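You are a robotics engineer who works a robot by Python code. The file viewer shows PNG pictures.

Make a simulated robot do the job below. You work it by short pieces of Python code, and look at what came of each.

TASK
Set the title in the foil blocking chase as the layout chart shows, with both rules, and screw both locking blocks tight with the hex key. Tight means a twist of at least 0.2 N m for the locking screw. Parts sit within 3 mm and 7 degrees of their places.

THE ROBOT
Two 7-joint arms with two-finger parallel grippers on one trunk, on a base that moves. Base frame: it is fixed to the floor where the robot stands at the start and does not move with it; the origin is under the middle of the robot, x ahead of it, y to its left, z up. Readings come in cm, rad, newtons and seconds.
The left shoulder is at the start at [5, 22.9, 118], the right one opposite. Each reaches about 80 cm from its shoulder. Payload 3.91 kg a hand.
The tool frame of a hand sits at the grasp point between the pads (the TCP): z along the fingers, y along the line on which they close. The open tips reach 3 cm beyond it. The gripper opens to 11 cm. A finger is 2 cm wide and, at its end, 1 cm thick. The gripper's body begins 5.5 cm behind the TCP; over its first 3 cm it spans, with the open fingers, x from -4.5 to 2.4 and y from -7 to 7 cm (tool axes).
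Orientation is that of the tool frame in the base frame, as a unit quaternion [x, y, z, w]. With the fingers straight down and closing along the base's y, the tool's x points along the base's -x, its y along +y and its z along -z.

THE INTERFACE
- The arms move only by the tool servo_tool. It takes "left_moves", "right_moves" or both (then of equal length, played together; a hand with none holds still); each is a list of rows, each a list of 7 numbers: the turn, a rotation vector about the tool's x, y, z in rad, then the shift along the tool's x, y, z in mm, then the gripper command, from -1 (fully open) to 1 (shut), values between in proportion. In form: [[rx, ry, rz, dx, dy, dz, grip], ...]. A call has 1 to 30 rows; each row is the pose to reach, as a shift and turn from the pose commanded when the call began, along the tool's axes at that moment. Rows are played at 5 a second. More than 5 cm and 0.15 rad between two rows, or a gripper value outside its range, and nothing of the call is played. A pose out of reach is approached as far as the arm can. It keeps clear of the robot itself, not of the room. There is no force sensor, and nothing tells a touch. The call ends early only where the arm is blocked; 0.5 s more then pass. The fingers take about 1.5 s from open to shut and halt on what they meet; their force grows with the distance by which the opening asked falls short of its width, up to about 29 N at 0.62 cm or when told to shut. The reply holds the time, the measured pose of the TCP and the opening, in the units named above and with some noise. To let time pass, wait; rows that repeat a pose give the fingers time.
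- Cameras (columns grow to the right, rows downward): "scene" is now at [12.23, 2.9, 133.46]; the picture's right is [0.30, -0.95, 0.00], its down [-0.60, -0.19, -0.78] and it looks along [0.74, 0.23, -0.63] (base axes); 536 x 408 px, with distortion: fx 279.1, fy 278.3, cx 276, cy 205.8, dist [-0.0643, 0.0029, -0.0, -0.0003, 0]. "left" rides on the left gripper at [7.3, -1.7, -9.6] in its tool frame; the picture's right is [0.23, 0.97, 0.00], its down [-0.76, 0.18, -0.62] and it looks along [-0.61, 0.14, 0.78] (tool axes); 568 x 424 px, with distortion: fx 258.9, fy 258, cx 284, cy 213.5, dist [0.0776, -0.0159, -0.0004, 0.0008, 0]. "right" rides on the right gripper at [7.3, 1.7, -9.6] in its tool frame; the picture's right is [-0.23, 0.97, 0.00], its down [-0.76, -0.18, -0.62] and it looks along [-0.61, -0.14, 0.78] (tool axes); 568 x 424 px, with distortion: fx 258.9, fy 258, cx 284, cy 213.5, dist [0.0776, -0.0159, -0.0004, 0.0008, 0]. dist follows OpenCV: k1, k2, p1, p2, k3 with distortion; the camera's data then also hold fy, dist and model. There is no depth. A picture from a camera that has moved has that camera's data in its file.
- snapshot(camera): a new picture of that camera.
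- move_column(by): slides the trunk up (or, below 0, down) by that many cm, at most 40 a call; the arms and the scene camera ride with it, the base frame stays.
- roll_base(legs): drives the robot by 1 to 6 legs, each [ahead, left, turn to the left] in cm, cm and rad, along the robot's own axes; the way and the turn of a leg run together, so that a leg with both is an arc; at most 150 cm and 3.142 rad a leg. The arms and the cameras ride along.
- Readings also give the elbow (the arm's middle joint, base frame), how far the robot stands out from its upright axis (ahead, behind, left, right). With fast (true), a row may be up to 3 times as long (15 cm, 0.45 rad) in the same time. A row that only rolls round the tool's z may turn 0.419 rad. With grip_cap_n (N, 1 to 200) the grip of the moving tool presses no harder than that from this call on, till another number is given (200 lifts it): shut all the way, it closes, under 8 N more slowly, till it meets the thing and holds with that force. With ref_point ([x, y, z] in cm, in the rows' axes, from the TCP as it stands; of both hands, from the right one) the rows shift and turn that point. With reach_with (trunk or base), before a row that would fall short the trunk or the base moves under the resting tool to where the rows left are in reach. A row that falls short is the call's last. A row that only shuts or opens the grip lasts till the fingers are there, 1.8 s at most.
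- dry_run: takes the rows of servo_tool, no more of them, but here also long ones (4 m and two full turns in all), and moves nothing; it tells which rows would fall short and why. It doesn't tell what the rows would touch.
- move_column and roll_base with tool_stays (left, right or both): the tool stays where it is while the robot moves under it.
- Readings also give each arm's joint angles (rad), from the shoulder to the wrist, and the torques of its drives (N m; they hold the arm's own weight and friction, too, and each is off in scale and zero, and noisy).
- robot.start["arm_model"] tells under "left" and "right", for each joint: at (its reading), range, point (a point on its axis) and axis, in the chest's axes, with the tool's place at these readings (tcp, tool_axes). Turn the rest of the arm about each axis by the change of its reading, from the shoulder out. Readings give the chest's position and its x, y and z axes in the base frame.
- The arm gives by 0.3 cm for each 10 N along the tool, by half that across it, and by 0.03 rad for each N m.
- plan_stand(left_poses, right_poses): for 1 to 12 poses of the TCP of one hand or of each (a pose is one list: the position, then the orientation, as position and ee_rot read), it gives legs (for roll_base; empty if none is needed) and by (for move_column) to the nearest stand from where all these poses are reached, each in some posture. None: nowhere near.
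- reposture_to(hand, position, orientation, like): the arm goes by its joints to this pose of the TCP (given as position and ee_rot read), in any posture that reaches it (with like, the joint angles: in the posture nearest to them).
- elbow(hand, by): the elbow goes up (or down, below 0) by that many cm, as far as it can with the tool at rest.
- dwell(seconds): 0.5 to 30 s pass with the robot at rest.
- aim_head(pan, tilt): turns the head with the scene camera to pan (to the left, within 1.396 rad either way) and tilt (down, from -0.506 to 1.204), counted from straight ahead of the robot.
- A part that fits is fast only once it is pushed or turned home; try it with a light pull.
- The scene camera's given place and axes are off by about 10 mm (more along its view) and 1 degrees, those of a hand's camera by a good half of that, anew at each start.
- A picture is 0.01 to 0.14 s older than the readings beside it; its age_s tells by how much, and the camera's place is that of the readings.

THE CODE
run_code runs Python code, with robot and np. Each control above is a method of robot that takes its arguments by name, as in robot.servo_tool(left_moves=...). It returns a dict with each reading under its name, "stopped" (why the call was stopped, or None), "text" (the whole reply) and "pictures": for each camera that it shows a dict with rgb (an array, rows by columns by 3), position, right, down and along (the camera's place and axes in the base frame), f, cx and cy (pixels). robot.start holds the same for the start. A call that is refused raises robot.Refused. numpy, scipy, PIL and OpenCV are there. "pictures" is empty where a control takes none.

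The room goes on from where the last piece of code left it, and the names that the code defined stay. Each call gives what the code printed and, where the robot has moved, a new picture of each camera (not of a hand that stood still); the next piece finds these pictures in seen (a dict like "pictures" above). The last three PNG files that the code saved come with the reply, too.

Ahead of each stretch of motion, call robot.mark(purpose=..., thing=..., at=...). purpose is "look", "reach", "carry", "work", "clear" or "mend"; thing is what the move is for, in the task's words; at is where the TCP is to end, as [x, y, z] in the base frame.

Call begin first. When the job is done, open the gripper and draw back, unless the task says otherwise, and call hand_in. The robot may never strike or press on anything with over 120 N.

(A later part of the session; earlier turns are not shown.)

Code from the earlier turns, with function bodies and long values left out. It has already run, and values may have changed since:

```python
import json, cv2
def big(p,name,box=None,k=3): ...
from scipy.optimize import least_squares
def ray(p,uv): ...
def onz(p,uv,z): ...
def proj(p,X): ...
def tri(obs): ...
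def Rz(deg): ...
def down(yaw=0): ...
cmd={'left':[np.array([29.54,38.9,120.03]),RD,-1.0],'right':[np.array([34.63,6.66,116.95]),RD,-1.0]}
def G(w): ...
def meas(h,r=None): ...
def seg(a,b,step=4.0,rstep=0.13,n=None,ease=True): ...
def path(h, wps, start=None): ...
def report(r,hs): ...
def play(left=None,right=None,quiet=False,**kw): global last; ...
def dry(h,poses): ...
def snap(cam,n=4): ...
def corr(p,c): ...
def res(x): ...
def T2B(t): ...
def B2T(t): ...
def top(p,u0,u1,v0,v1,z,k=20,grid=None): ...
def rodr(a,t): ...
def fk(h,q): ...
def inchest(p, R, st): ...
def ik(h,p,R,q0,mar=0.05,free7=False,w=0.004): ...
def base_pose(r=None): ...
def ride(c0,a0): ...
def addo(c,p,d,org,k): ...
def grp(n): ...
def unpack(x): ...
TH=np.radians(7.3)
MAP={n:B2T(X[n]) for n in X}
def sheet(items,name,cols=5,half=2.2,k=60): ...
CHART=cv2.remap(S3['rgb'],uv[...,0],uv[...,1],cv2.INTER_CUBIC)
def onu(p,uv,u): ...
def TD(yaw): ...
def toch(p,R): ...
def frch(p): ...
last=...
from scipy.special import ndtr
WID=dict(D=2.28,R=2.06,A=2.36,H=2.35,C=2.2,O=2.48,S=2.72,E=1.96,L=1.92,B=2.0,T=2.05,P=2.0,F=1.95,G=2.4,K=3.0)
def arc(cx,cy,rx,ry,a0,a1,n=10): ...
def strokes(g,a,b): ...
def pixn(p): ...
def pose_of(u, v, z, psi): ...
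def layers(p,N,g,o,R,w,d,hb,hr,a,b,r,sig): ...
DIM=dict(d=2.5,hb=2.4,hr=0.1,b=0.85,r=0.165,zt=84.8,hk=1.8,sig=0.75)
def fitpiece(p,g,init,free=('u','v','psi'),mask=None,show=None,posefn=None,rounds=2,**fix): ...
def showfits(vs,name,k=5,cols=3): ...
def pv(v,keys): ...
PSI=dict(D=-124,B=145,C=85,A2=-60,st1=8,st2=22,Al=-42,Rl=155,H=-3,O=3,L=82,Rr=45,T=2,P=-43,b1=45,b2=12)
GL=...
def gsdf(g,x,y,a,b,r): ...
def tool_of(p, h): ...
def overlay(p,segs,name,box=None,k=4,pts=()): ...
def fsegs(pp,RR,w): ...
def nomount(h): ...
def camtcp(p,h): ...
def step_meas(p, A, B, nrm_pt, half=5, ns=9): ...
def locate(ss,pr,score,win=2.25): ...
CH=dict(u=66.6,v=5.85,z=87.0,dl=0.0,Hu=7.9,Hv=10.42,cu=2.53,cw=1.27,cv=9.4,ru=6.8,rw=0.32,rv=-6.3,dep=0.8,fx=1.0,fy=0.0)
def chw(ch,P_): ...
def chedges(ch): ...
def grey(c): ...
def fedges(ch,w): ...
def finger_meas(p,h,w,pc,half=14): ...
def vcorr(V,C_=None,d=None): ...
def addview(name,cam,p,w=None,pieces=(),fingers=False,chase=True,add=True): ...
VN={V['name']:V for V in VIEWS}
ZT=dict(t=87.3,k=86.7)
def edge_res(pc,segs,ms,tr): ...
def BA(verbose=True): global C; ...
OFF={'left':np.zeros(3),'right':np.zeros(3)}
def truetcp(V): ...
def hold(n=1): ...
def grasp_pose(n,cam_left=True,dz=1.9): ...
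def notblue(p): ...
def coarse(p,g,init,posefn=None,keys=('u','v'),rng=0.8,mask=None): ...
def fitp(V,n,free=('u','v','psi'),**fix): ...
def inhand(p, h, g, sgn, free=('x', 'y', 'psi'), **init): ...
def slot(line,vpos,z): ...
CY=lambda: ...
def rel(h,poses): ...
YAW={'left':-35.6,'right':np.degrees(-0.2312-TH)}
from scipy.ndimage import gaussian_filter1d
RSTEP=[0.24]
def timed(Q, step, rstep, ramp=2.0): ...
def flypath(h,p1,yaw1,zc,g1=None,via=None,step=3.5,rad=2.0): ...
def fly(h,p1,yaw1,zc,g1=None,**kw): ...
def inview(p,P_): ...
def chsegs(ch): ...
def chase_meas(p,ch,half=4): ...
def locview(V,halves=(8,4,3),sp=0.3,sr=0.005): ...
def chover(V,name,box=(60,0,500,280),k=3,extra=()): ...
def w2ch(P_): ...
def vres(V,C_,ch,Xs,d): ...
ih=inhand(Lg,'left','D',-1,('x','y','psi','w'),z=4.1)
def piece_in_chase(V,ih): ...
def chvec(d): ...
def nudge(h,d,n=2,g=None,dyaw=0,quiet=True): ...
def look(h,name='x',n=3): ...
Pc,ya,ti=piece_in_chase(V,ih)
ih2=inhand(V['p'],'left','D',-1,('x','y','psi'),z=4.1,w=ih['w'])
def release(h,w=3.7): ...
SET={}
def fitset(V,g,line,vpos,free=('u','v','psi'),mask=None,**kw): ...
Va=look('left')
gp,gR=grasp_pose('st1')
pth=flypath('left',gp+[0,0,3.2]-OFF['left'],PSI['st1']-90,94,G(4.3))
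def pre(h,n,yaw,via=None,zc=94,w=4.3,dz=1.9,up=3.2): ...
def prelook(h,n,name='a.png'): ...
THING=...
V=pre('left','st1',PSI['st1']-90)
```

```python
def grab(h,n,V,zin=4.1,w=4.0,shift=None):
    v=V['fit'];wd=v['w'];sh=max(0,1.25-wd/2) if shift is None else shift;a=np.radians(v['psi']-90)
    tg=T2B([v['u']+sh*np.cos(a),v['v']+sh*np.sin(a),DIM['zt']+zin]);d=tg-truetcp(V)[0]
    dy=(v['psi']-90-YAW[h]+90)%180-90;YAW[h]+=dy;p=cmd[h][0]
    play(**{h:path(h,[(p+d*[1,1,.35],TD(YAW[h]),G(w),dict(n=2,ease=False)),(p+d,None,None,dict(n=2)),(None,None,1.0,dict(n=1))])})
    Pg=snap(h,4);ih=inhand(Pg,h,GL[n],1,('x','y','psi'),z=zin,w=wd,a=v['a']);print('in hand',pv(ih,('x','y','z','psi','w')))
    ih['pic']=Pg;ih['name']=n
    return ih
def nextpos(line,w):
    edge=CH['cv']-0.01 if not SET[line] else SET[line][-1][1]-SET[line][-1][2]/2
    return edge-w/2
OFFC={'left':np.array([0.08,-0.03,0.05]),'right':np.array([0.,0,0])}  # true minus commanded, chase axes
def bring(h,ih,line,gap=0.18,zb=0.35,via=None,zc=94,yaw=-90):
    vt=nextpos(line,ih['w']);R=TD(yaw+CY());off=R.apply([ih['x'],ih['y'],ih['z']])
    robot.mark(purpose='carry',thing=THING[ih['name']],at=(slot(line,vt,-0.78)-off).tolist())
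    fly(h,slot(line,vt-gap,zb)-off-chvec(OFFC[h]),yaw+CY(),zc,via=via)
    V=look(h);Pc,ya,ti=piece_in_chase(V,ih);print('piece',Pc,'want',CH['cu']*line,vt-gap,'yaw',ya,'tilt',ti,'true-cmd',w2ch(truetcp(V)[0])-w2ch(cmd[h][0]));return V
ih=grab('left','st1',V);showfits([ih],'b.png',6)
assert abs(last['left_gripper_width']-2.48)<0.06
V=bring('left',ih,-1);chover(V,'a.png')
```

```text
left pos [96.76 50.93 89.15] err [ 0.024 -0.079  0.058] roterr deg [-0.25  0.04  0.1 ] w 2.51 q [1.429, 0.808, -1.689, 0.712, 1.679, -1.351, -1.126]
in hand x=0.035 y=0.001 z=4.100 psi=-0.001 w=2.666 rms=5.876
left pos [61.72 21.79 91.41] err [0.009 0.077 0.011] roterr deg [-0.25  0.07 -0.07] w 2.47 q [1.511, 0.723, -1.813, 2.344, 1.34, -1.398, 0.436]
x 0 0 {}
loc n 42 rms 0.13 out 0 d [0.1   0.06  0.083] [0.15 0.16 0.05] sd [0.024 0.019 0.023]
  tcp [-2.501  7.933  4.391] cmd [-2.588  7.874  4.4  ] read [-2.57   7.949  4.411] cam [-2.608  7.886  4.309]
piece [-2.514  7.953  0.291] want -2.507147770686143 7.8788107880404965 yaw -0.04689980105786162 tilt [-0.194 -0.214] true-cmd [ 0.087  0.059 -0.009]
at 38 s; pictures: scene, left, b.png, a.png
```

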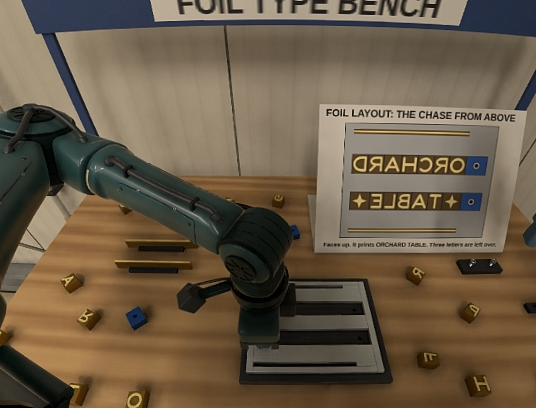

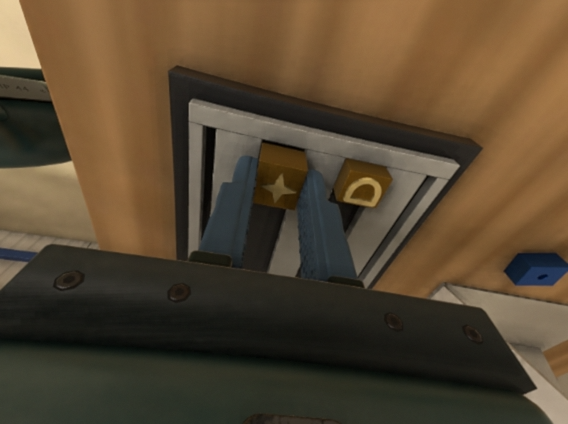

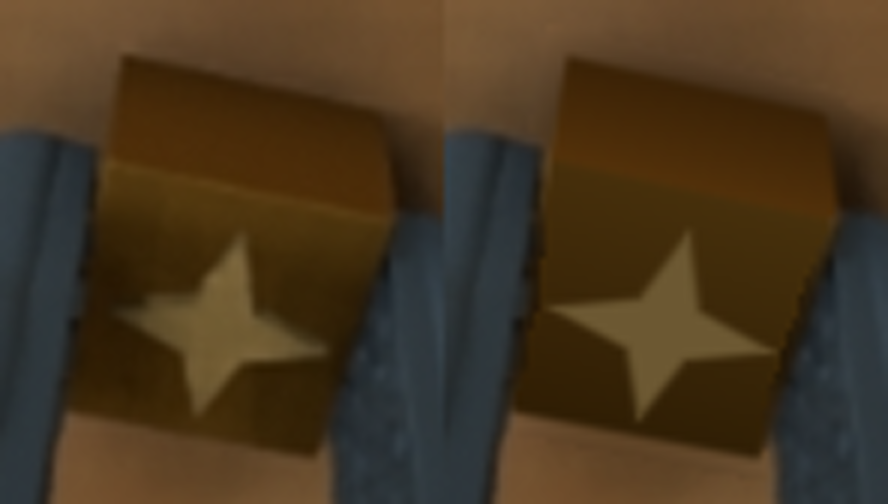

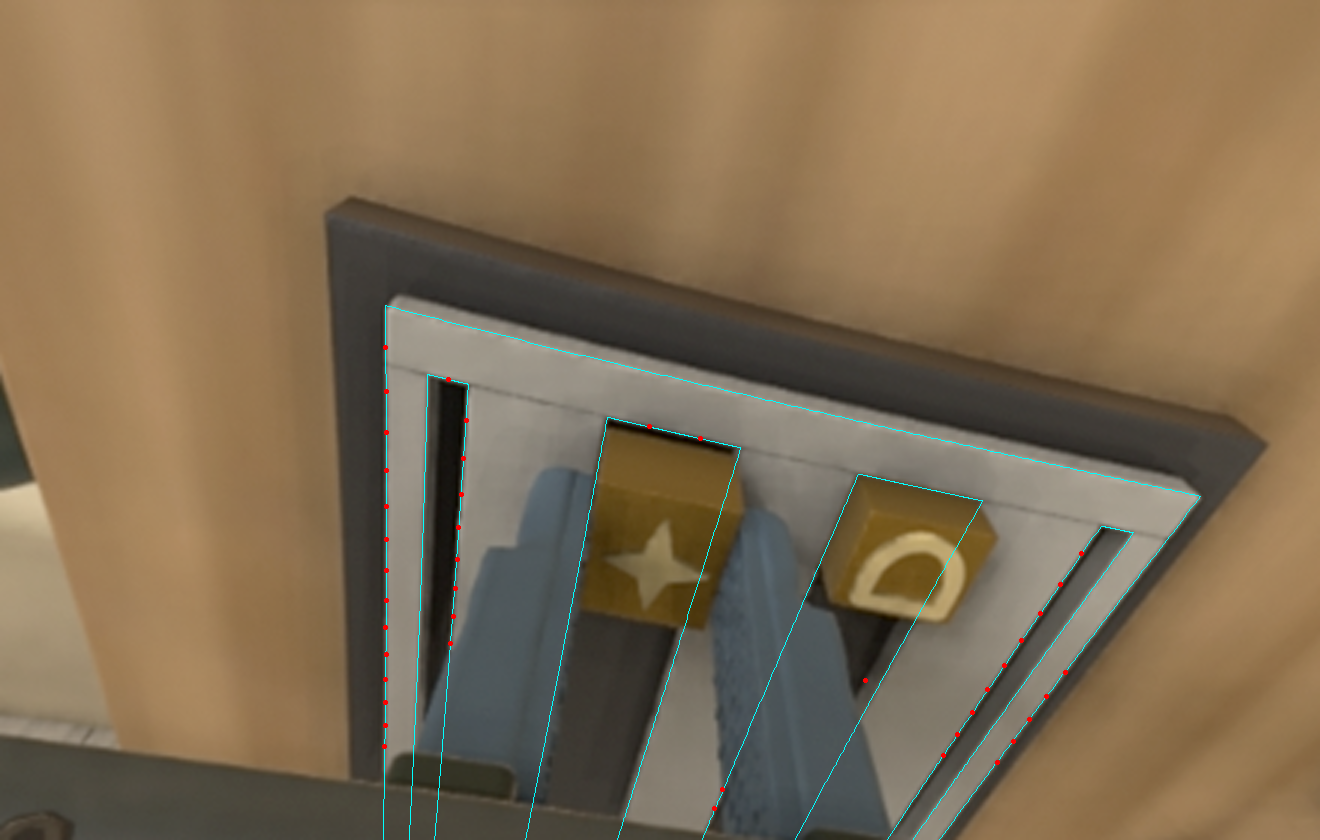

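```python
def align(h,ih,u,V,tol=0.028,vt=None,vtol=0.09):
    for i in range(4):
        Pc,ya,ti=piece_in_chase(V,ih);e=u-Pc[0];ev=0 if vt is None or abs(vt-Pc[1])<vtol else vt-Pc[1]
        if abs(e)<tol and ev==0: return V,True
        nudge(h,[e if abs(e)>tol/2 else 0,ev,0],1);V=look(h);print('  aligned?',piece_in_chase(V,ih)[0])
    return V,abs(u-piece_in_chase(V,ih)[0][0])<tol
def seat(h,ih,line,V,gap=0.18,over=0.1):
    vt=nextpos(line,ih['w'])
    V,ok=align(h,ih,CH['cu']*line,V,vt=vt-gap)
    Pc,ya,ti=piece_in_chase(V,ih)
    nudge(h,[0,0,-0.3-Pc[2]],3);V=look(h);Pc,ya,ti=piece_in_chase(V,ih);print('entered?',Pc)
    if Pc[2]>-0.13: print('BLOCKED');return V,False
    return finish(h,ih,line,V,over)
def finish(h,ih,line,V,over=0.1):
    vt=nextpos(line,ih['w']);Pc,ya,ti=piece_in_chase(V,ih);p=cmd[h][0]
    a=p+chvec([0,0,-0.77-Pc[2]]);b=a+chvec([0,vt-Pc[1]+over,-0.02])
    play(**{h:path(h,[(a,None,None,dict(n=2)),(b,None,None,dict(n=2))])},quiet=True)
    V=look(h);Pc,ya,ti=piece_in_chase(V,ih);print('seated',Pc,'want v',vt,'yaw',ya,ti);V['Pc']=Pc
    return V,Pc[2]<-0.68
V,ok=seat('left',ih,-1,V);chover(V,'a.png',(180,80,420,260),5)
```

```text
x 0 0 {}
loc n 41 rms 0.15 out 0 d [0.202 0.047 0.075] [0.02 0.19 0.12] sd [0.024 0.029 0.024]
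  tcp [-2.44   7.934  3.861] cmd [-2.588  7.874  3.809] read [-2.404  7.826  3.891] cam [-2.647  7.914  3.787]
entered? [-2.455  7.952 -0.239]
x 0 0 {}
loc n 29 rms 0.11 out 0 d [-0.018  0.042  0.003] [0.01 0.14 0.13] sd [0.022 0.027 0.028]
  tcp [-2.448  7.995  3.46 ] cmd [-2.588  8.08   3.258] read [-2.365  7.972  3.421] cam [-2.436  7.951  3.457]
seated [-2.458  8.001 -0.64 ] want v 8.058810788040496 yaw -0.08186546527244332 [-0.153 -0.414]
at 40 s; pictures: scene, left, a.png
```

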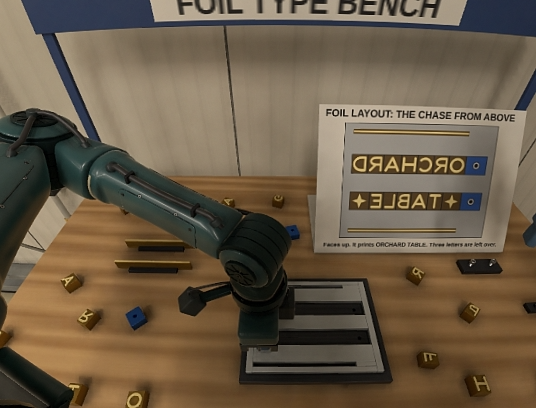

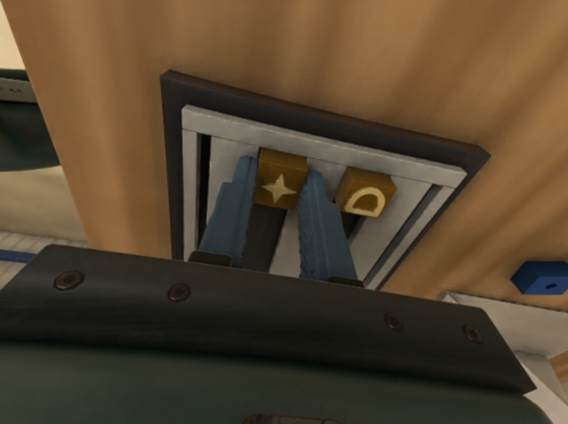

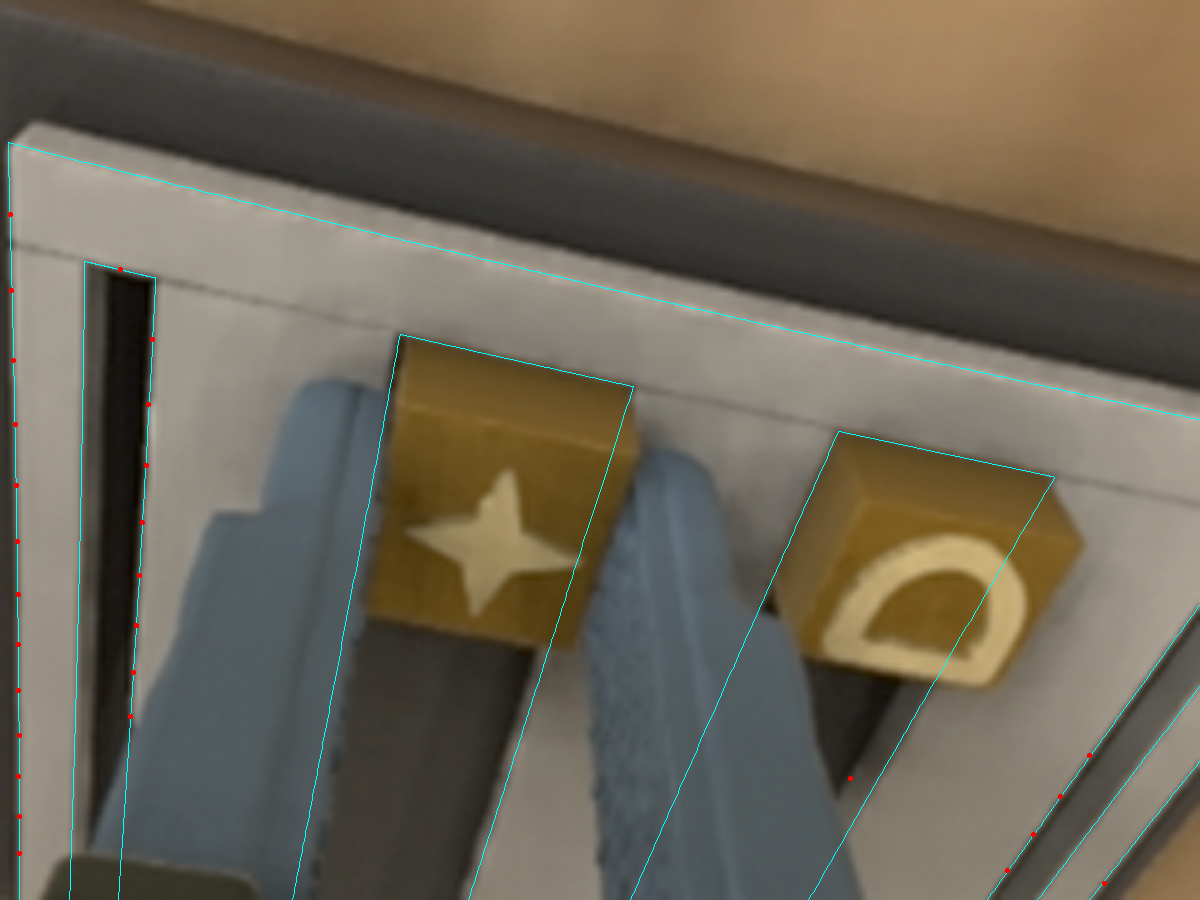

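```python
def fitset(V,g,line,vpos,free=('u','v','psi'),mask=None,**kw):
    pc=vcorr(V);pf=lambda v:(chw(CH,[v['u'],v['v'],0]),Rz(v['psi']+CY()+np.degrees(TH)-90))
    i0=dict(u=CH['cu']*line,v=vpos,psi=0,hb=(DIM['hk'] if g=='K' else DIM['hb'])-0.78);i0.update(kw)
    m=notblue(pc) if g!='K' else None
    if mask is not None: m=mask if m is None else m&mask
    return fitpiece(pc,g,i0,free,mask=m,posefn=pf,rounds=1)
vs=[]
for g,line,vp,w in(('D',1,8.29,2.2),('S',-1,8.0,2.67)):
    for fr in(('u','v','psi'),('u','v','psi','w','hb')):
        v=fitset(V,g,line,vp,fr,w=w);print(g,pv(v,fr),'left face',v['v']+v['w']/2);vs.append(v)
showfits(vs,'a.png',5,2)
for f_ in[('x','y','z','psi','w')]:
    v=inhand(ih['pic'],'left','S',1,f_,w=2.67);print(pv(v,f_))
print(last['left_joint torques'])
```

```text
D u=2.548 v=8.238 psi=0.503 rms=8.272 left face 9.337522992944379
D u=2.428 v=8.373 psi=0.661 w=2.122 hb=1.484 rms=7.565 left face 9.434432614653844
S u=-2.436 v=7.903 psi=0.311 rms=6.729 left face 9.23808206911582
S u=-2.488 v=8.168 psi=0.708 w=2.486 hb=1.668 rms=6.356 left face 9.410749950988638
x=0.238 y=-0.041 z=3.774 psi=-0.013 w=2.530 rms=5.781
[8.19, 0.93, 5.38, 1.3, -0.08, -0.55, 0.03]
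at 40 s; pictures: a.png
```

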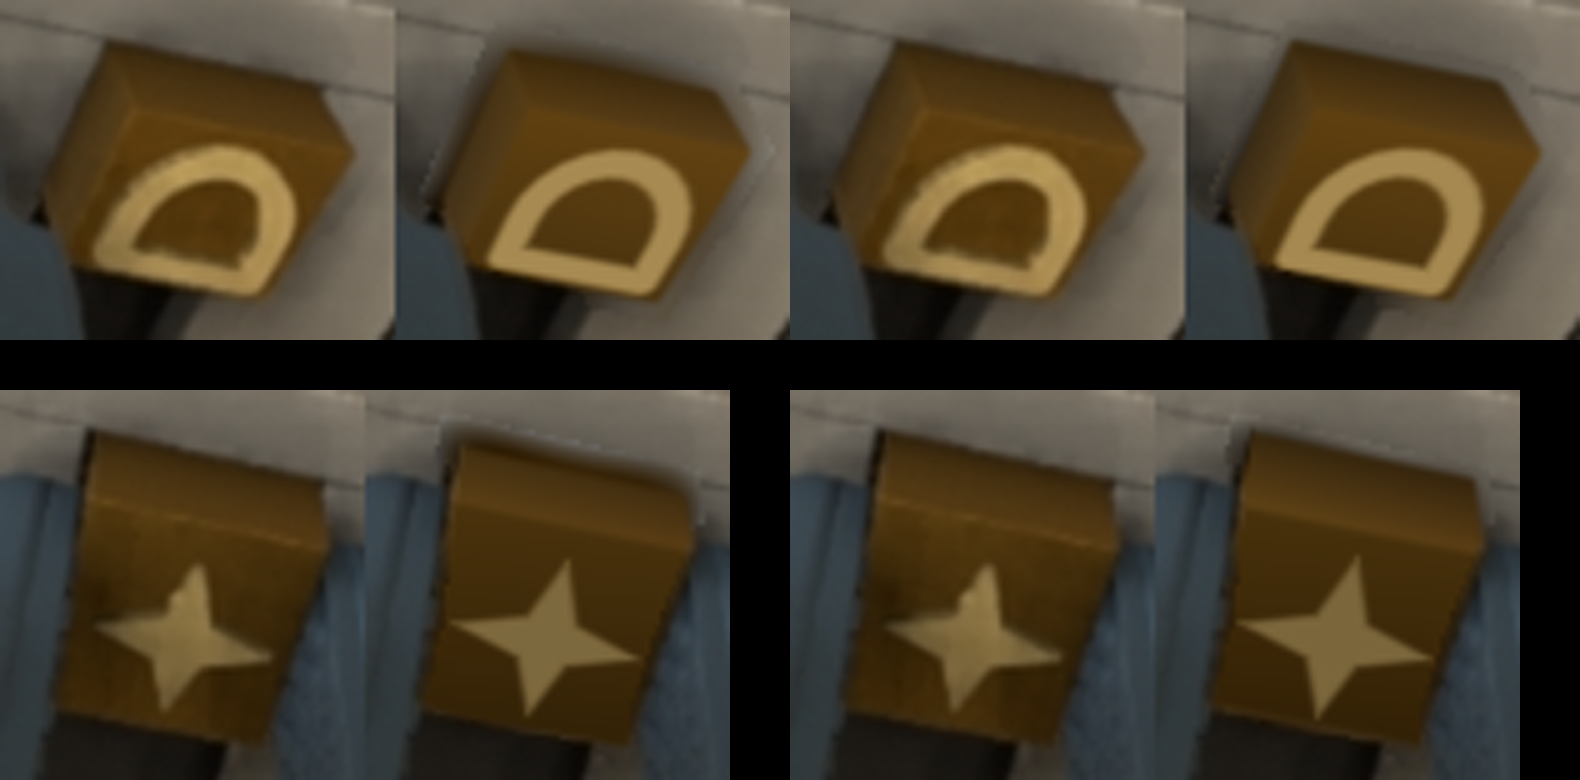

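```python
DIM.update(hb=2.19,hr=0.14,zt=84.82)
ih=dict(inhand(ih['pic'],'left','S',1,('x','y','psi'),z=4.25,w=2.68),name='st1');print(pv(ih,('x','y','psi')))
nudge('left',[0,0.07,0.12],1)
V=look('left');print(piece_in_chase(V,ih),last['left_joint torques'])
robot.mark(purpose='clear',thing='type star',at=(cmd['left'][0]+[0,0,4]).tolist())
release('left');V=look('left');vs=[]
for g,line,vp,w in(('D',1,8.29,2.2),('S',-1,8.0,2.68)):
    for fr in(('u','v','psi'),('u','v','psi','w')):
        v=fitset(V,g,line,vp,fr,w=w);print(g,pv(v,fr),'faces',v['v']+v['w']/2,v['v']-v['w']/2);vs.append(v)
showfits(vs,'a.png',5,2)
```

```text
x=0.010 y=0.005 psi=-0.325 rms=5.933
x 0 0 {}
loc n 31 rms 0.11 out 0 d [-0.013 -0.01  -0.039] [-0.04  0.09  0.08] sd [0.02  0.026 0.027]
  tcp [-2.452  8.063  3.45 ] cmd [-2.588  8.15   3.378] read [-2.554  7.916  3.461] cam [-2.438  8.07   3.489]
(array([-2.458,  8.035, -0.8  ]), np.float64(-0.05194484798859378), array([-0.155, -0.496])) [8.3, 1.16, 5.69, 1.46, -0.04, -0.73, 0.05]
x 0 0 {}
loc n 34 rms 0.09 out 0 d [0.053 0.144 0.057] [ 0.13  0.07 -0.12] sd [0.016 0.021 0.019]
  tcp [-2.436  8.154  3.364] cmd [-2.588  8.15   3.378] read [-2.489  8.1    3.371] cam [-2.507  8.019  3.307]
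D u=2.479 v=8.300 psi=1.567 rms=7.654 faces 9.400439164969429 7.2004391649694295
D u=2.478 v=8.302 psi=1.730 w=2.173 rms=7.620 faces 9.38835293979524 7.2156837878005184
S u=-2.455 v=8.059 psi=0.216 rms=5.020 faces 9.398508668698822 6.7185086686988225
S u=-2.455 v=8.060 psi=0.206 w=2.669 rms=5.014 faces 9.39435421039848 6.725297437804463
at 41 s; pictures: scene, left, a.png
```

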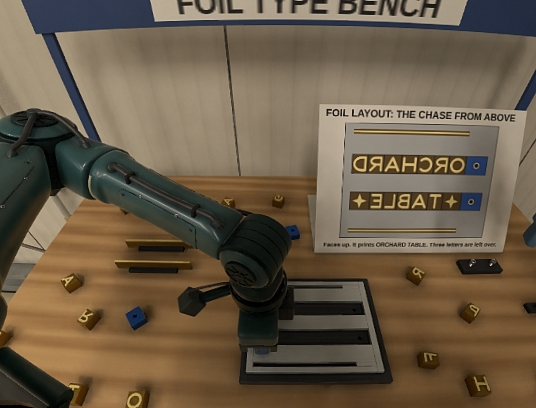

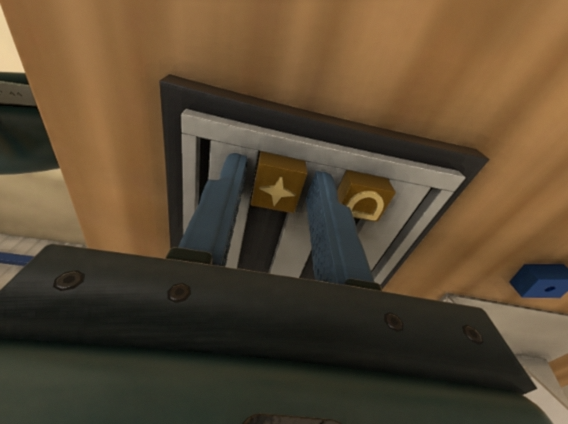

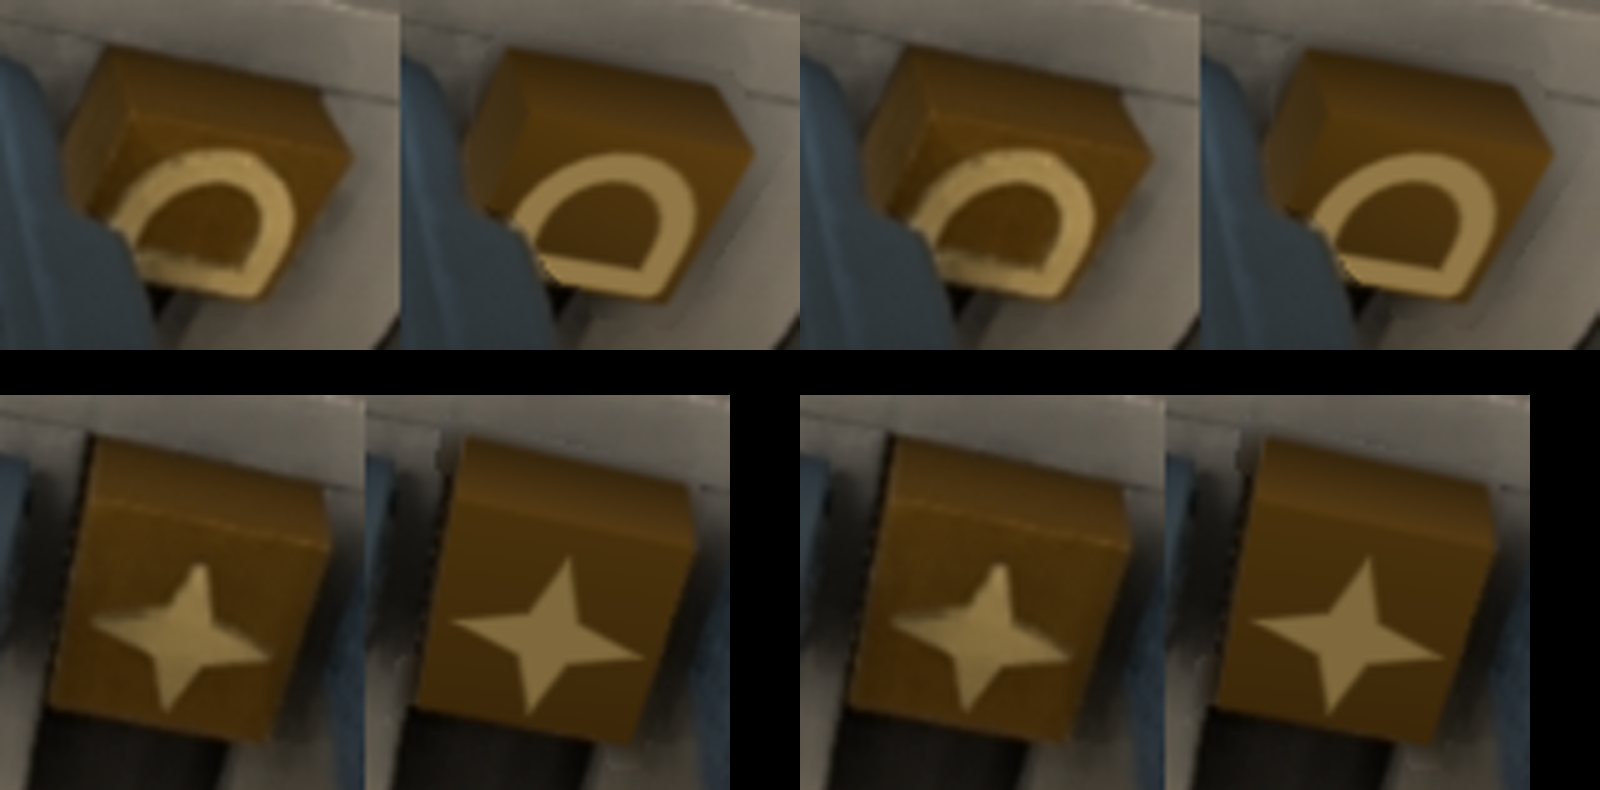

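```python
SET[1]=[('D',8.30,2.2)];SET[-1]=[('S',8.06,2.68)]
Gm=CHART[...,1].astype(float);Bm=CHART[...,2].astype(float)-CHART[...,0]
LAY={}
for line,yc,txt,bd in((1,371,'DRAHCRO',[112,249,371,513,654,786,912,1061]),(-1,676,'SELBATS',[114,277,395,510,630,773,896,1061])):
    row=Bm[yc-55:yc-35].mean(0);rb=CHART[yc-72:yc-62,:,2].mean(0)
    xl=100+np.argmin(np.gradient(CHART[yc-70:yc-55,:,2].mean(0))[100:125]);xr=1225+np.argmin(np.gradient(row)[1225:1260]);xb=1040+np.argmax(np.gradient(row)[1040:1080])
    tv=lambda x:9.40-(x-xl)/(xr-xl)*18.80
    out=[]
    for g,a,b in zip(txt,bd[:-1],bd[1:]):
        yy,xx=np.mgrid[yc-70:yc+70,a:b];I=Gm[yc-70:yc+70,a:b]
        def f(x):
            m=ndtr(gsdf(g,(xx-x[0])/60,(x[1]-yy)/60,x[2],0.84,0.175)*60/x[3]);A=np.c_[m.ravel(),np.ones(m.size)];return A@np.linalg.lstsq(A,I.ravel(),rcond=None)[0]-I.ravel()
        so=least_squares(f,[(a+b)/2,yc,WID[g]/2-.4,4.0],diff_step=1e-3);out.append((g,round(tv(so.x[0]),3),round(tv((a+b)/2),3),round(so.x[2],3)))
    print(line,xl,xr,'block face',tv(xb),out);LAY[line]=[(o[1]+o[2])/2 for o in out]
print(LAY)
S3c=vcorr(VN['S3'])
for uv in((989,339),(1035,564)): print('hole',w2ch(onz(S3c,(np.array(uv)+.5)/8-.5+(230,268),CH['z']-0.78)))
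v=fitpiece(vcorr(VN['S3']),'K',dict(u=MAP['b1'][0],v=MAP['b1'][1],psi=PSI['b1']),('u','v','psi','w','d','hb'));print(pv(v,('u','v','psi','w','d','hb')))
```

```text
1 108 1236 block face -6.5 [('D', np.float64(8.235), np.float64(8.192), np.float64(0.732)), ('R', np.float64(6.063), np.float64(6.033), np.float64(0.699)), ('A', np.float64(3.81), np.float64(3.833), np.float64(0.857)), ('H', np.float64(1.47), np.float64(1.475), np.float64(0.778)), ('C', np.float64(-0.831), np.float64(-0.8), np.float64(0.696)), ('R', np.float64(-2.97), np.float64(-2.95), np.float64(0.695)), ('O', np.float64(-5.234), np.float64(-5.242), np.float64(0.856))]
-1 113 1242 block face -6.419309123117804 [('S', np.float64(8.028), np.float64(8.026), np.float64(0.96)), ('E', np.float64(5.659), np.float64(5.687), np.float64(0.567)), ('L', np.float64(3.76), np.float64(3.747), np.float64(0.553)), ('B', np.float64(1.825), np.float64(1.79), np.float64(0.649)), ('A', np.float64(-0.384), np.float64(-0.4), np.float64(0.858)), ('T', np.float64(-2.61), np.float64(-2.614), np.float64(0.652)), ('S', np.float64(-5.008), np.float64(-5.012), np.float64(0.96))]
{1: [np.float64(8.2135), np.float64(6.048), np.float64(3.8215000000000003), np.float64(1.4725000000000001), np.float64(-0.8155), np.float64(-2.96), np.float64(-5.2379999999999995)], -1: [np.float64(8.027000000000001), np.float64(5.673), np.float64(3.7535), np.float64(1.8075), np.float64(-0.392), np.float64(-2.612), np.float64(-5.01)]}
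hole [ 2.506 -7.814 -0.78 ]
hole [-2.485 -7.84  -0.78 ]
u=67.364 v=36.422 psi=-49.201 w=2.996 d=2.500 hb=1.483 rms=5.013
at 41 s; pictures: none, as the robot has not moved
```

```python
LAY[1]=[x+0.09 for x in LAY[1]]
AA=dict(D=.735,R=.70,A=.857,H=.778,C=.696,O=.856,E=.567,L=.553,B=.649,T=.652,S=.96)
for g in AA:
    if g!='S': WID[g]=2*AA[g]+0.72
WID['S']=2.68
_fitpiece=fitpiece
def fitpiece(p,g,init,free=('u','v','psi'),**kw):
    init=dict(init)
    if g in AA and 'a' not in init and 'a' not in kw: init['a']=AA[g]
    return _fitpiece(p,g,init,free,**kw)
def fitglyph(V,g,u,vpos,hb=1.41):
    pc=vcorr(V);w=WID[g];R=Rz(CY()+np.degrees(TH)-90);x=np.array([u,vpos,0.]);H_,W_=pc['rgb'].shape[:2];nb=notblue(pc)
    for rd in range(2):
        cs=proj(pc,chw(CH,[[x[0]+a*1.2,x[1]+b*(w/2-.03),hb+.07] for a,b in((1,1),(1,-1),(-1,-1),(-1,1))]))
        if cs.min()<1 or cs[:,0].max()>W_-2 or cs[:,1].max()>H_-2: return None
        x0,y0=np.maximum(cs.min(0)-2,0).astype(int);x1,y1=(cs.max(0)+2).astype(int)
        m=np.zeros((H_,W_),np.uint8);cv2.fillConvexPoly(m,np.round(cs*8).astype(np.int32),1,shift=3);m=((m>0)&nb)[y0:y1,x0:x1]
        if m.sum()<150: return None
        N=pixn(pc)[y0:y1,x0:x1];I=pc['rgb'][y0:y1,x0:x1].astype(float);sg=2.0 if rd==0 else .65
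        if rd==0: I=cv2.GaussianBlur(I,(0,0),1.8)
        yy,xx=np.nonzero(m);lin=np.c_[np.ones(len(xx)),xx/30,yy/30]
        def f(z):
            z=z-1+x;gl=layers(pc,N,g,chw(CH,[z[0],z[1],0]),Rz(z[2]*10)*R,w,2.5,hb,.12,AA[g],.835,.185,sg)[3][m]
            A=np.c_[lin,lin*gl[:,None]] if rd else np.c_[lin,gl];return (A@np.linalg.lstsq(A,I[m],rcond=None)[0]-I[m]).ravel()
        so=least_squares(f,np.ones(3),diff_step=3e-3,loss='soft_l1',f_scale=8);x=x+so.x-1
    return np.array([x[0],x[1],x[2]*10,np.sqrt(np.mean(so.fun**2))])
print(fitglyph(V,'S',-2.5,8.0),fitglyph(V,'D',2.5,8.25))
def trip(h,n,yaw,line,zc=94):
    gp,gR=grasp_pose(n);sv=(list(cmd[h]),YAW[h]);a=flypath(h,gp+[0,0,3.2],yaw,zc,0)
    cmd[h]=[gp,TD(yaw),1.];YAW[h]=yaw;tg=slot(line,nextpos(line,2.2),3.3);b=flypath(h,tg,-90,zc,1)
    cmd[h],YAW[h]=sv
    P_=a[2::3]+[a[-1],(gp,TD(yaw),0)]+b[2::3]+[b[-1]];return len(P_),dry(h,P_)
print(trip('left','Rl',PSI['Rl']-90,1))
```

```text
[-2.453  8.038  0.273  4.616] [2.492 8.291 1.102 8.715]
(18, 'left hand would fall short: row 3, 4, 5, 6, 7 (row 3: joint 4 at its end (1 is at the shoulder); short by 3.1 cm and 0.279 rad; another posture of the arm reaches the last pose; with reach_with the robot looks for a place from which the rows are in reach)')
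at 41 s; pictures: scene
```

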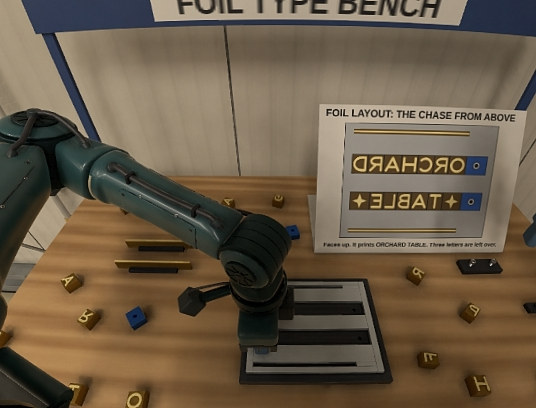

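```python
def shoulder(h): return frch(np.array([5,22.9 if h=='left' else -22.9,0]))
def flypath(h,p1,yaw1,zc,g1=None,via=None,step=3.5,rad=2.0,rmin=27.5):
    p0,_,g0=cmd[h];y0=YAW[h];g1=g0 if g1 is None else g1
    t=np.linspace(0,1,25)[:,None]
    XY=p0[:2]*(1-t)+p1[:2]*t if via is None else p0[:2]*(1-t)**2+2*t*(1-t)*(2*np.array(via[:2])-(p0[:2]+p1[:2])/2)+p1[:2]*t**2
    sh=shoulder(h)[:2];r=np.linalg.norm(XY-sh,axis=1)[:,None];rl=np.minimum(rmin,(r[0]*(1-t)+r[-1]*t)+6*t*(1-t));XY=sh+(XY-sh)*np.maximum(r,rl)/r
    z0,z1=max(zc,p0[2]),max(zc,p1[2])
    K=np.r_[[np.r_[p0,y0,g0]],np.c_[XY,z0*(1-t)+z1*t,y0*(1-t)+yaw1*t,g0*(1-t)+g1*t],[np.r_[p1,yaw1,g1]]]
    S=np.r_[0,np.cumsum(np.linalg.norm(np.diff(K[:,:3],axis=0),axis=1)+np.abs(np.diff(K[:,3]))*.02+1e-6)];ss=np.linspace(0,S[-1],600)
    Q=np.stack([np.interp(ss,S,K[:,i]) for i in range(5)],1);sg=rad/2/(ss[1]);k=int(4*sg)+1
    Q=gaussian_filter1d(np.r_[np.repeat(Q[:1],k,0),Q,np.repeat(Q[-1:],k,0)],sg,axis=0,mode='nearest')
    return [(q[:3],TD(q[3]),float(np.clip(q[4],-1,1))) for q in timed(Q,step,RSTEP[0])]
print(trip('left','Rl',PSI['Rl']-90,1))
```

```text
(18, 'every row is in reach')
at 41 s; pictures: scene
```

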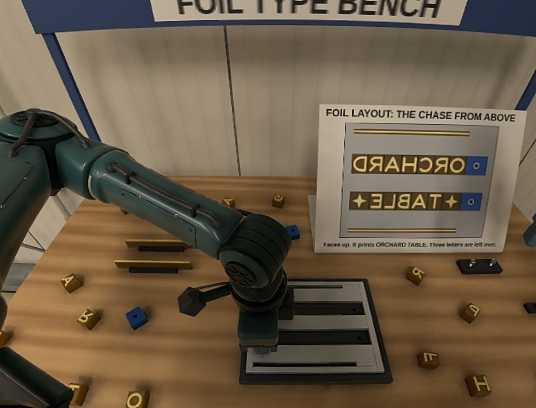

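```python
ZTAB=84.85
def grab(h,n,V,zin=4.1,w=4.0,shift=None):
    v=V['fit'];g=GL[n];wd=WID[g];sh=max(0,1.25-wd/2) if shift is None else shift;a=np.radians(v['psi']-90)
    tg=T2B([v['u']+sh*np.cos(a),v['v']+sh*np.sin(a),0]);d=tg-truetcp(V)[0];p=cmd[h][0];d[2]=ZTAB+zin-p[2]
    dy=(v['psi']-90-YAW[h]+90)%180-90;YAW[h]+=dy
    play(**{h:path(h,[(p+d*[1,1,.35],TD(YAW[h]),G(w),dict(n=2,ease=False)),(p+d,None,None,dict(n=2)),(None,None,1.0,dict(n=1))])})
    z=0.5*(cmd[h][0][2]+meas(h)[0][2])-ZTAB
    Pg=snap(h,4);ih=inhand(Pg,h,g,1,('x','y','psi'),z=z,w=wd);print('in hand',pv(ih,('x','y','z','psi','w')))
    ih['pic']=Pg;ih['name']=n
    return ih
def prelook(h,n,name='a.png'):
    V=addview(n+'pre',h,snap(h,4),last[h+'_gripper_width'],add=False,chase=False);V['cmd']=cmd[h][0].copy()
    V['d'][2]=0.5*(cmd[h][0][2]+meas(h)[0][2])-V['c'][2]-ZTAB+DIM['zt']
    fr=('u','v','psi','w','d')
    v0=fitp(V,n,fr);print(n,pv(v0,fr));v=fitp(V,n);print(n,pv(v,('u','v','psi')),'map',MAP[n]);V['fit']=v;showfits([v0],name,6)
    return V
def look(h,name='x',n=3,line=None):
    V=dict(name=name,cam=h,p=snap(h,n),w=last[h+'_gripper_width'],d=np.zeros(6),pts={},fits={},ch=[],fi=[]);V['c']=camtcp(V['p'],h)[0]
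    V['cmd']=cmd[h][0].copy();V['read']=meas(h)[0];V['d'][:3]=0.5*(V['cmd']+chvec(OFFC[h])+V['read'])-V['c'];d0=V['d'].copy()
    for hf in(8,4,3):
        V['ch']=chase_meas(vcorr(V),CH,hf);sg=chsegs(CH);lm=[]
        if hf<8:
            for ln in(1,-1):
                for g,vp,w in SET[ln][-3:]:
                    r=fitglyph(V,g,CH['cu']*ln,vp) if hf==4 else None
                    if r is not None and r[3]<11 and abs(r[1]-vp)<.45 and abs(r[0]-CH['cu']*ln)<.25: V.setdefault('lm',[]).append((g,ln,vp,proj(vcorr(V),chw(CH,[r[0],r[1],1.53]))))
        def lmres(pc):
            o=[]
            for g,ln,vp,uv in V.get('lm',[]):
                q=w2ch(onz(pc,uv,CH['z']+1.53));o+=[(q[1]-vp)/0.03,(q[0]-CH['cu']*ln)/0.05]
            return o
        f=lambda d:np.r_[edge_res(vcorr(V,None,d),sg,V['ch'],lambda P_:chw(CH,P_))/0.3,lmres(vcorr(V,None,d)),(d[:3]-d0[:3])/.2,d[3:]/.004]
        so=least_squares(f,V['d'],loss='cauchy' if hf<8 else 'soft_l1',f_scale=1.5,x_scale=[1,1,1,.1,.1,.1]);V['d']=so.x
    r=so.fun[:len(V['ch'])]*.3;V['sd']=np.sqrt(np.diag(np.linalg.pinv(so.jac.T@so.jac)));pc=vcorr(V)
    V['lmv']={(ln,vp):w2ch(onz(pc,uv,CH['z']+1.53))[1] for g,ln,vp,uv in V.get('lm',[])}
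    print(' look n=%d out=%d rms=%.2f'%(len(r),(abs(r)>1.2).sum(),np.sqrt(np.mean(r[abs(r)<1.2]**2))),'sd',V['sd'][:3],'tcp',w2ch(truetcp(V)[0]),'true-cmd',w2ch(truetcp(V)[0])-w2ch(V['cmd']),'read-cmd',w2ch(V['read'])-w2ch(V['cmd']),'lm',[(g,round(V['lmv'][(ln,vp)]-vp,2)) for g,ln,vp,uv in V.get('lm',[])])
    return V
def seat(h,ih,line,V,over=0.08,ub=-0.015):
    V,ok=align(h,ih,CH['cu']*line+ub,V)
    Pc,ya,ti=piece_in_chase(V,ih)
    nudge(h,[0,0,-0.33-Pc[2]],3);V=look(h);Pc,ya,ti=piece_in_chase(V,ih);print('entered?',Pc)
    if Pc[2]>-0.15: print('BLOCKED');return V,False
    return finish(h,ih,line,V,over)
def finish(h,ih,line,V,over=0.08):
    vt=nextpos(line,ih['w']);Pc,ya,ti=piece_in_chase(V,ih);p=cmd[h][0]
    a=p+chvec([0,(vt-Pc[1])*.6,-0.66-Pc[2]]);b=p+chvec([0,vt-Pc[1]+over,-0.69-Pc[2]]);c=b-[0,0,.09]
    play(**{h:path(h,[(a,None,None,dict(n=2,ease=False)),(b,None,None,dict(n=2)),(c,None,None,dict(n=1))])},quiet=True)
    V=look(h);Pc,ya,ti=piece_in_chase(V,ih);print('seated',Pc,'want v %.3f'%vt,'yaw %.2f'%ya,ti,last[h+'_joint torques']);V['Pc']=Pc
    return V,(Pc[2]<-0.66 and Pc[1]>vt-0.07)
def letgo(h,ih,line,V):
    g=GL[ih['name']];robot.mark(purpose='clear',thing=THING[ih['name']],at=(cmd[h][0]+[0,0,4]).tolist())
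    release(h);W=look(h);r=fitglyph(W,g,CH['cu']*line,V['Pc'][1]);v=fitset(W,g,line,V['Pc'][1]);i=len(SET[line])
    print('set',g,'glyph',r,'box',pv(v,('u','v','psi')),'held',V['Pc'][1],'chart',LAY[line][i])
    SET[line].append((g,float(r[1]) if r is not None and abs(r[1]-V['Pc'][1])<.12 else float(V['Pc'][1]),ih['w']));chover(W,'c.png',(130,20,470,270),4);return W
SET[-1]=[('S',8.05,2.68)];SET[1]=[('D',8.295,2.19)]
OFFC['left']=np.array([0.09,0.03,0.0])
V=pre('left','Rl',PSI['Rl']-90)
```

```text
left pos [60.41 53.   92.14] err [ 0.184 -0.039 -0.088] roterr deg [0.   0.   0.13] w 4.31 q [1.51, 2.037, -1.808, 2.402, 1.37, -1.354, 1.957]
Rlpre 0 0 {}
Rl u=66.655 v=44.817 psi=159.069 w=2.061 d=2.469 rms=5.919
Rl u=66.658 v=44.817 psi=159.057 rms=6.130 map [66.51  44.766 87.128]
at 46 s; pictures: scene, left, a.png
```

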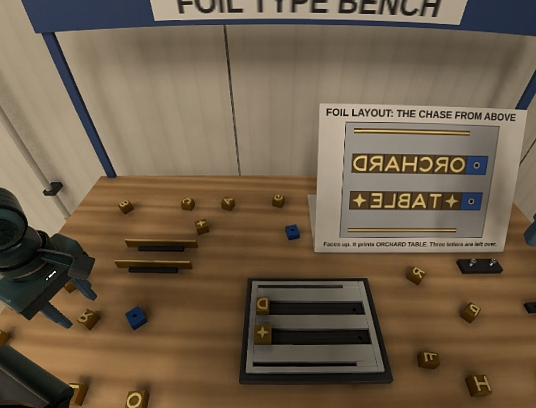

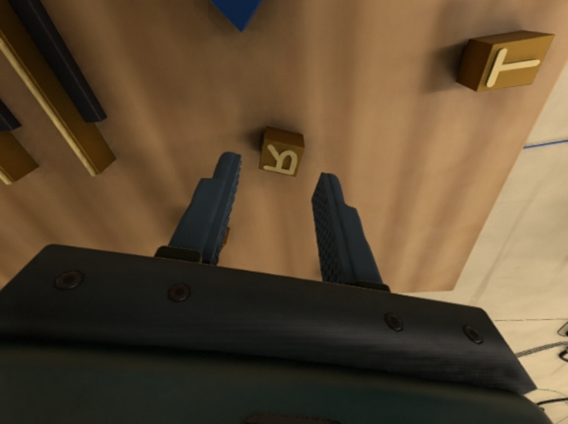

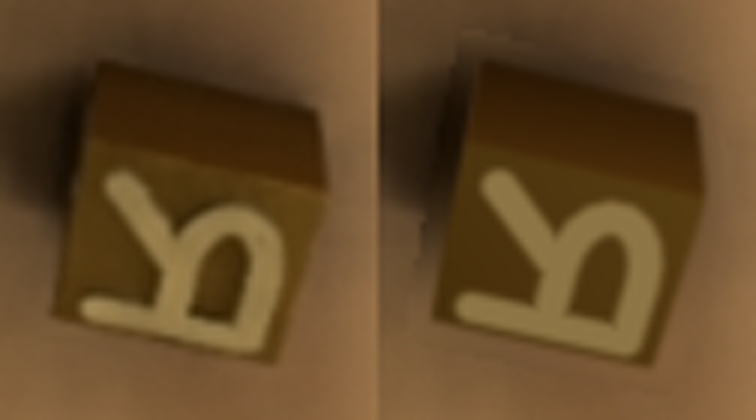

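```python
def put(h,n,V,line,via=None,shift=None):
    global ih,Vs
    ih=grab(h,n,V,shift=shift);showfits([ih],'b.png',6)
    assert abs(last[h+'_gripper_width']-2.48)<0.07 and abs(ih['y'])<0.1 and abs(ih['psi'])<3 and abs(ih['x'])<0.6
    Vs=bring(h,ih,line,gap=0.42,zb=0.3,zc=95,via=via)
    Vs,ok=seat(h,ih,line,Vs);chover(Vs,'c.png',(130,20,470,270),4)
    return ok
ok=put('left','Rl',V,1)
if ok: W=letgo('left',ih,1,Vs)
```

```text
left pos [60.31 53.21 89.04] err [0.134 0.072 0.09 ] roterr deg [-0.09 -0.07  0.09] w 2.47 q [1.463, 2.002, -1.902, 2.365, 1.285, -1.239, 1.967]
in hand x=0.309 y=-0.007 z=4.145 psi=-0.024 w=2.120 rms=10.246
left pos [67.07 19.96 91.59] err [0.066 0.068 0.146] roterr deg [-0.1   0.24  0.09] w 2.46 q [1.497, 0.691, -1.751, 2.15, 1.4, -1.41, 0.272]
 look n=66 out=0 rms=0.19 sd [0.015 0.015 0.011] tcp [2.536 5.507 4.503] true-cmd [0.113 0.126 0.058] read-cmd [0.074 0.059 0.146] lm [('D', np.float64(-0.0)), ('S', np.float64(-0.02))]
piece [2.513 5.803 0.358] want 2.507147770686143 5.720000000000001 yaw 0.1414092430176339 tilt [-0.223 -0.167] true-cmd [0.113 0.126 0.058]
 look n=60 out=1 rms=0.10 sd [0.013 0.013 0.01 ] tcp [2.546 5.496 4.174] true-cmd [0.122 0.115 0.417] read-cmd [0.05  0.032 0.324] lm [('D', np.float64(-0.0)), ('S', np.float64(-0.02))]
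entered? [2.568 5.796 0.029]
BLOCKED
at 54 s; pictures: scene, left, b.png, c.png
```

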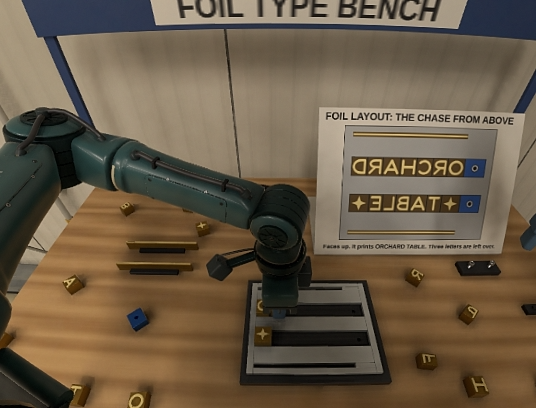

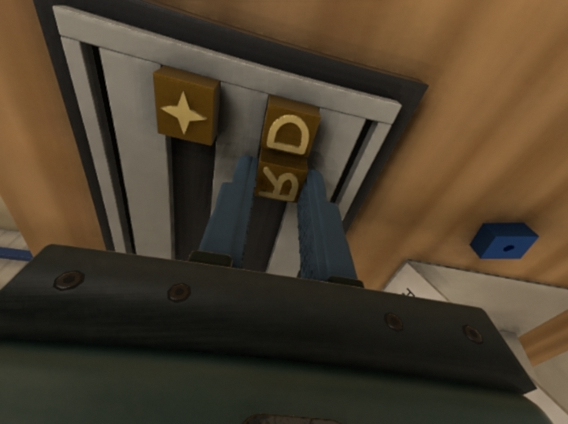

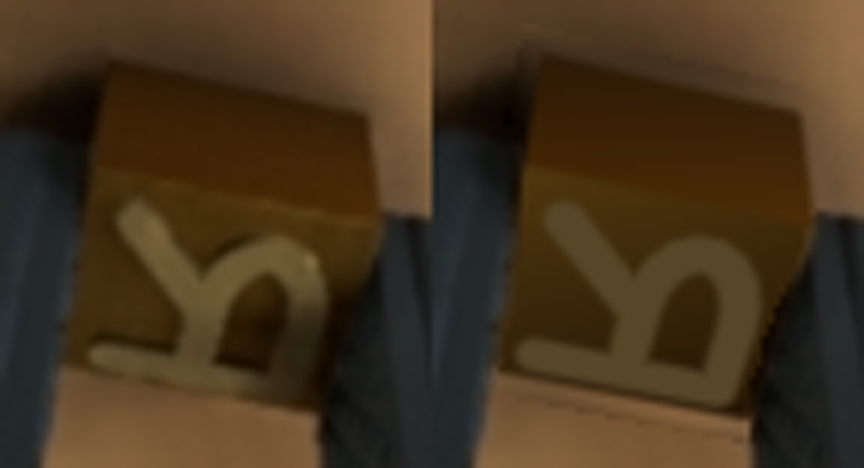

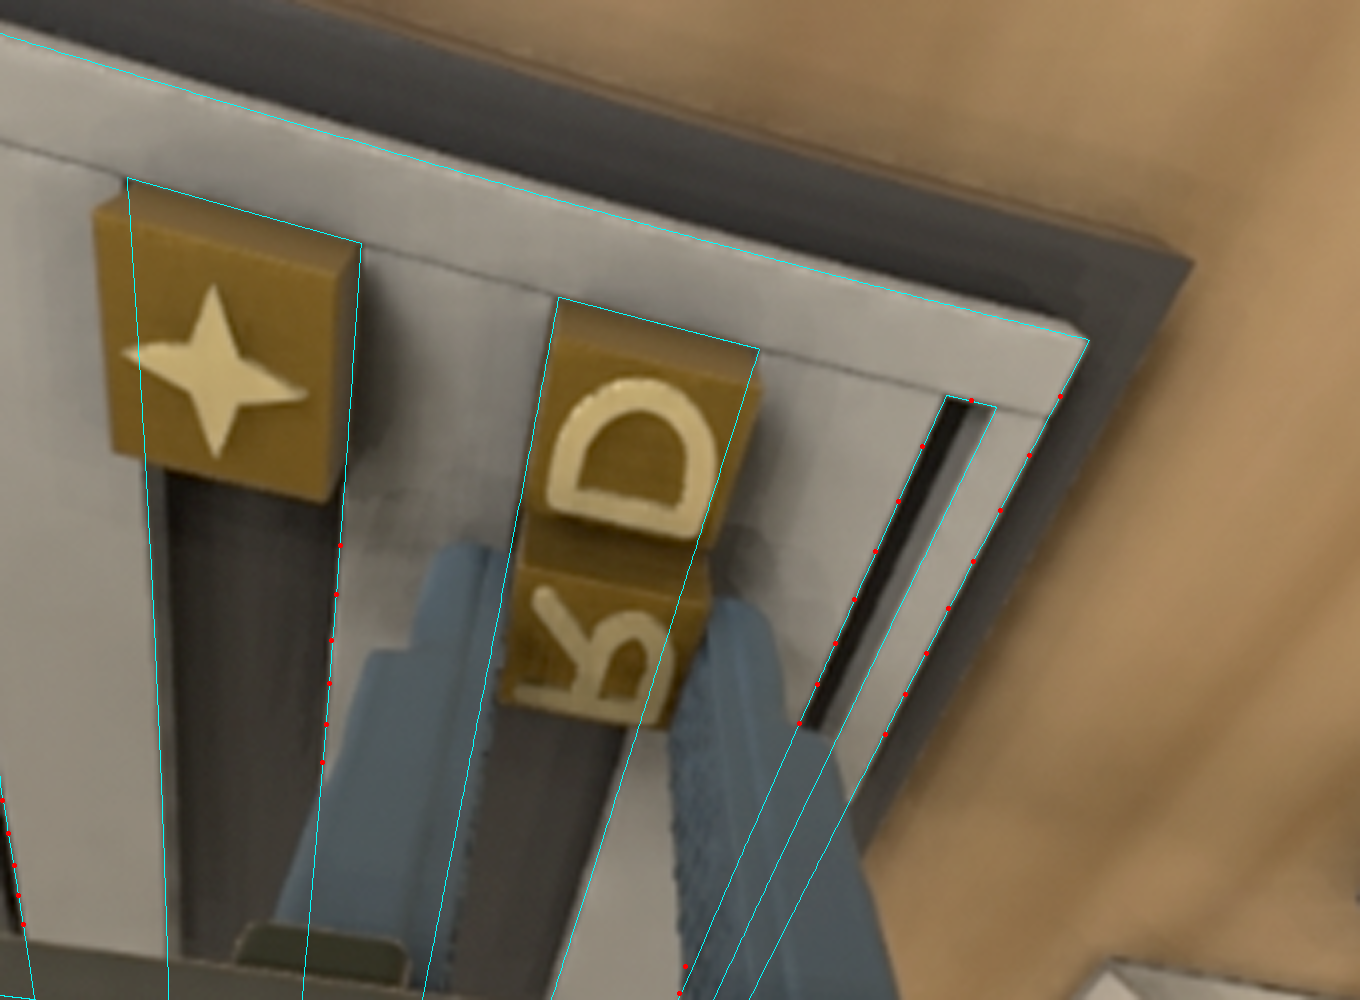

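```python
def unblock(h,ih,u,V,free=0.04):
    for i in range(3):
        Pc,ya,ti=piece_in_chase(V,ih);push=(w2ch(truetcp(V)[0])-w2ch(cmd[h][0]))[2]-free
        sg=np.sign(u-Pc[0]);nudge(h,[sg*(abs(u-Pc[0])+0.04) if i==0 else sg*.05,0,max(push-0.08,0)],2);V=look(h);Pc,ya,ti=piece_in_chase(V,ih);print('unblock',Pc)
        if Pc[2]<-0.045: return V,True
    return V,False
robot.mark(purpose='mend',thing='type R',at=(cmd['left'][0]-[0,0,.4]).tolist())
Vs,ok=unblock('left',ih,CH['cu'],Vs)
if ok:
    robot.mark(purpose='carry',thing='type R',at=(cmd['left'][0]-[0,0,.7]).tolist())
    Vs,ok=finish('left',ih,1,Vs)
    if ok: W=letgo('left',ih,1,Vs)
```

```text
look n=62 out=1 rms=0.16 sd [0.013 0.013 0.01 ] tcp [2.538 5.485 4.181] true-cmd [0.215 0.103 0.127] read-cmd [0.139 0.013 0.037] lm [('D', np.float64(-0.0)), ('S', np.float64(-0.02))]
unblock [2.549 5.785 0.036]
 look n=63 out=0 rms=0.16 sd [0.013 0.013 0.009] tcp [2.465 5.404 4.001] true-cmd [ 0.193  0.023 -0.06 ] read-cmd [0.108 0.014 0.07 ] lm [('D', np.float64(0.0)), ('S', np.float64(-0.02))]
unblock [ 2.464  5.702 -0.144]
 look n=47 out=0 rms=0.06 sd [0.013 0.012 0.011] tcp [2.465 5.887 3.441] true-cmd [ 0.192 -0.012  0.015] read-cmd [ 0.03  -0.1    0.086] lm [('D', np.float64(0.02)), ('S', np.float64(-0.03))]
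seated [ 2.464  6.18  -0.706] want v 6.140 yaw 0.11 [ 0.086 -0.213] [8.74, -0.45, 6.93, 1.85, 0.67, -0.25, 0.03]
 look n=57 out=0 rms=0.09 sd [0.014 0.012 0.009] tcp [2.324 5.92  3.418] true-cmd [ 0.052  0.021 -0.007] read-cmd [ 0.055  0.017 -0.004] lm [('D', np.float64(0.02)), ('S', np.float64(-0.03))]
set R glyph [ 2.453  6.164 -0.389  5.713] box u=2.449 v=6.189 psi=-0.129 rms=17.147 held 6.180001844909633 chart 6.138
at 57 s; pictures: scene, left, c.png
```

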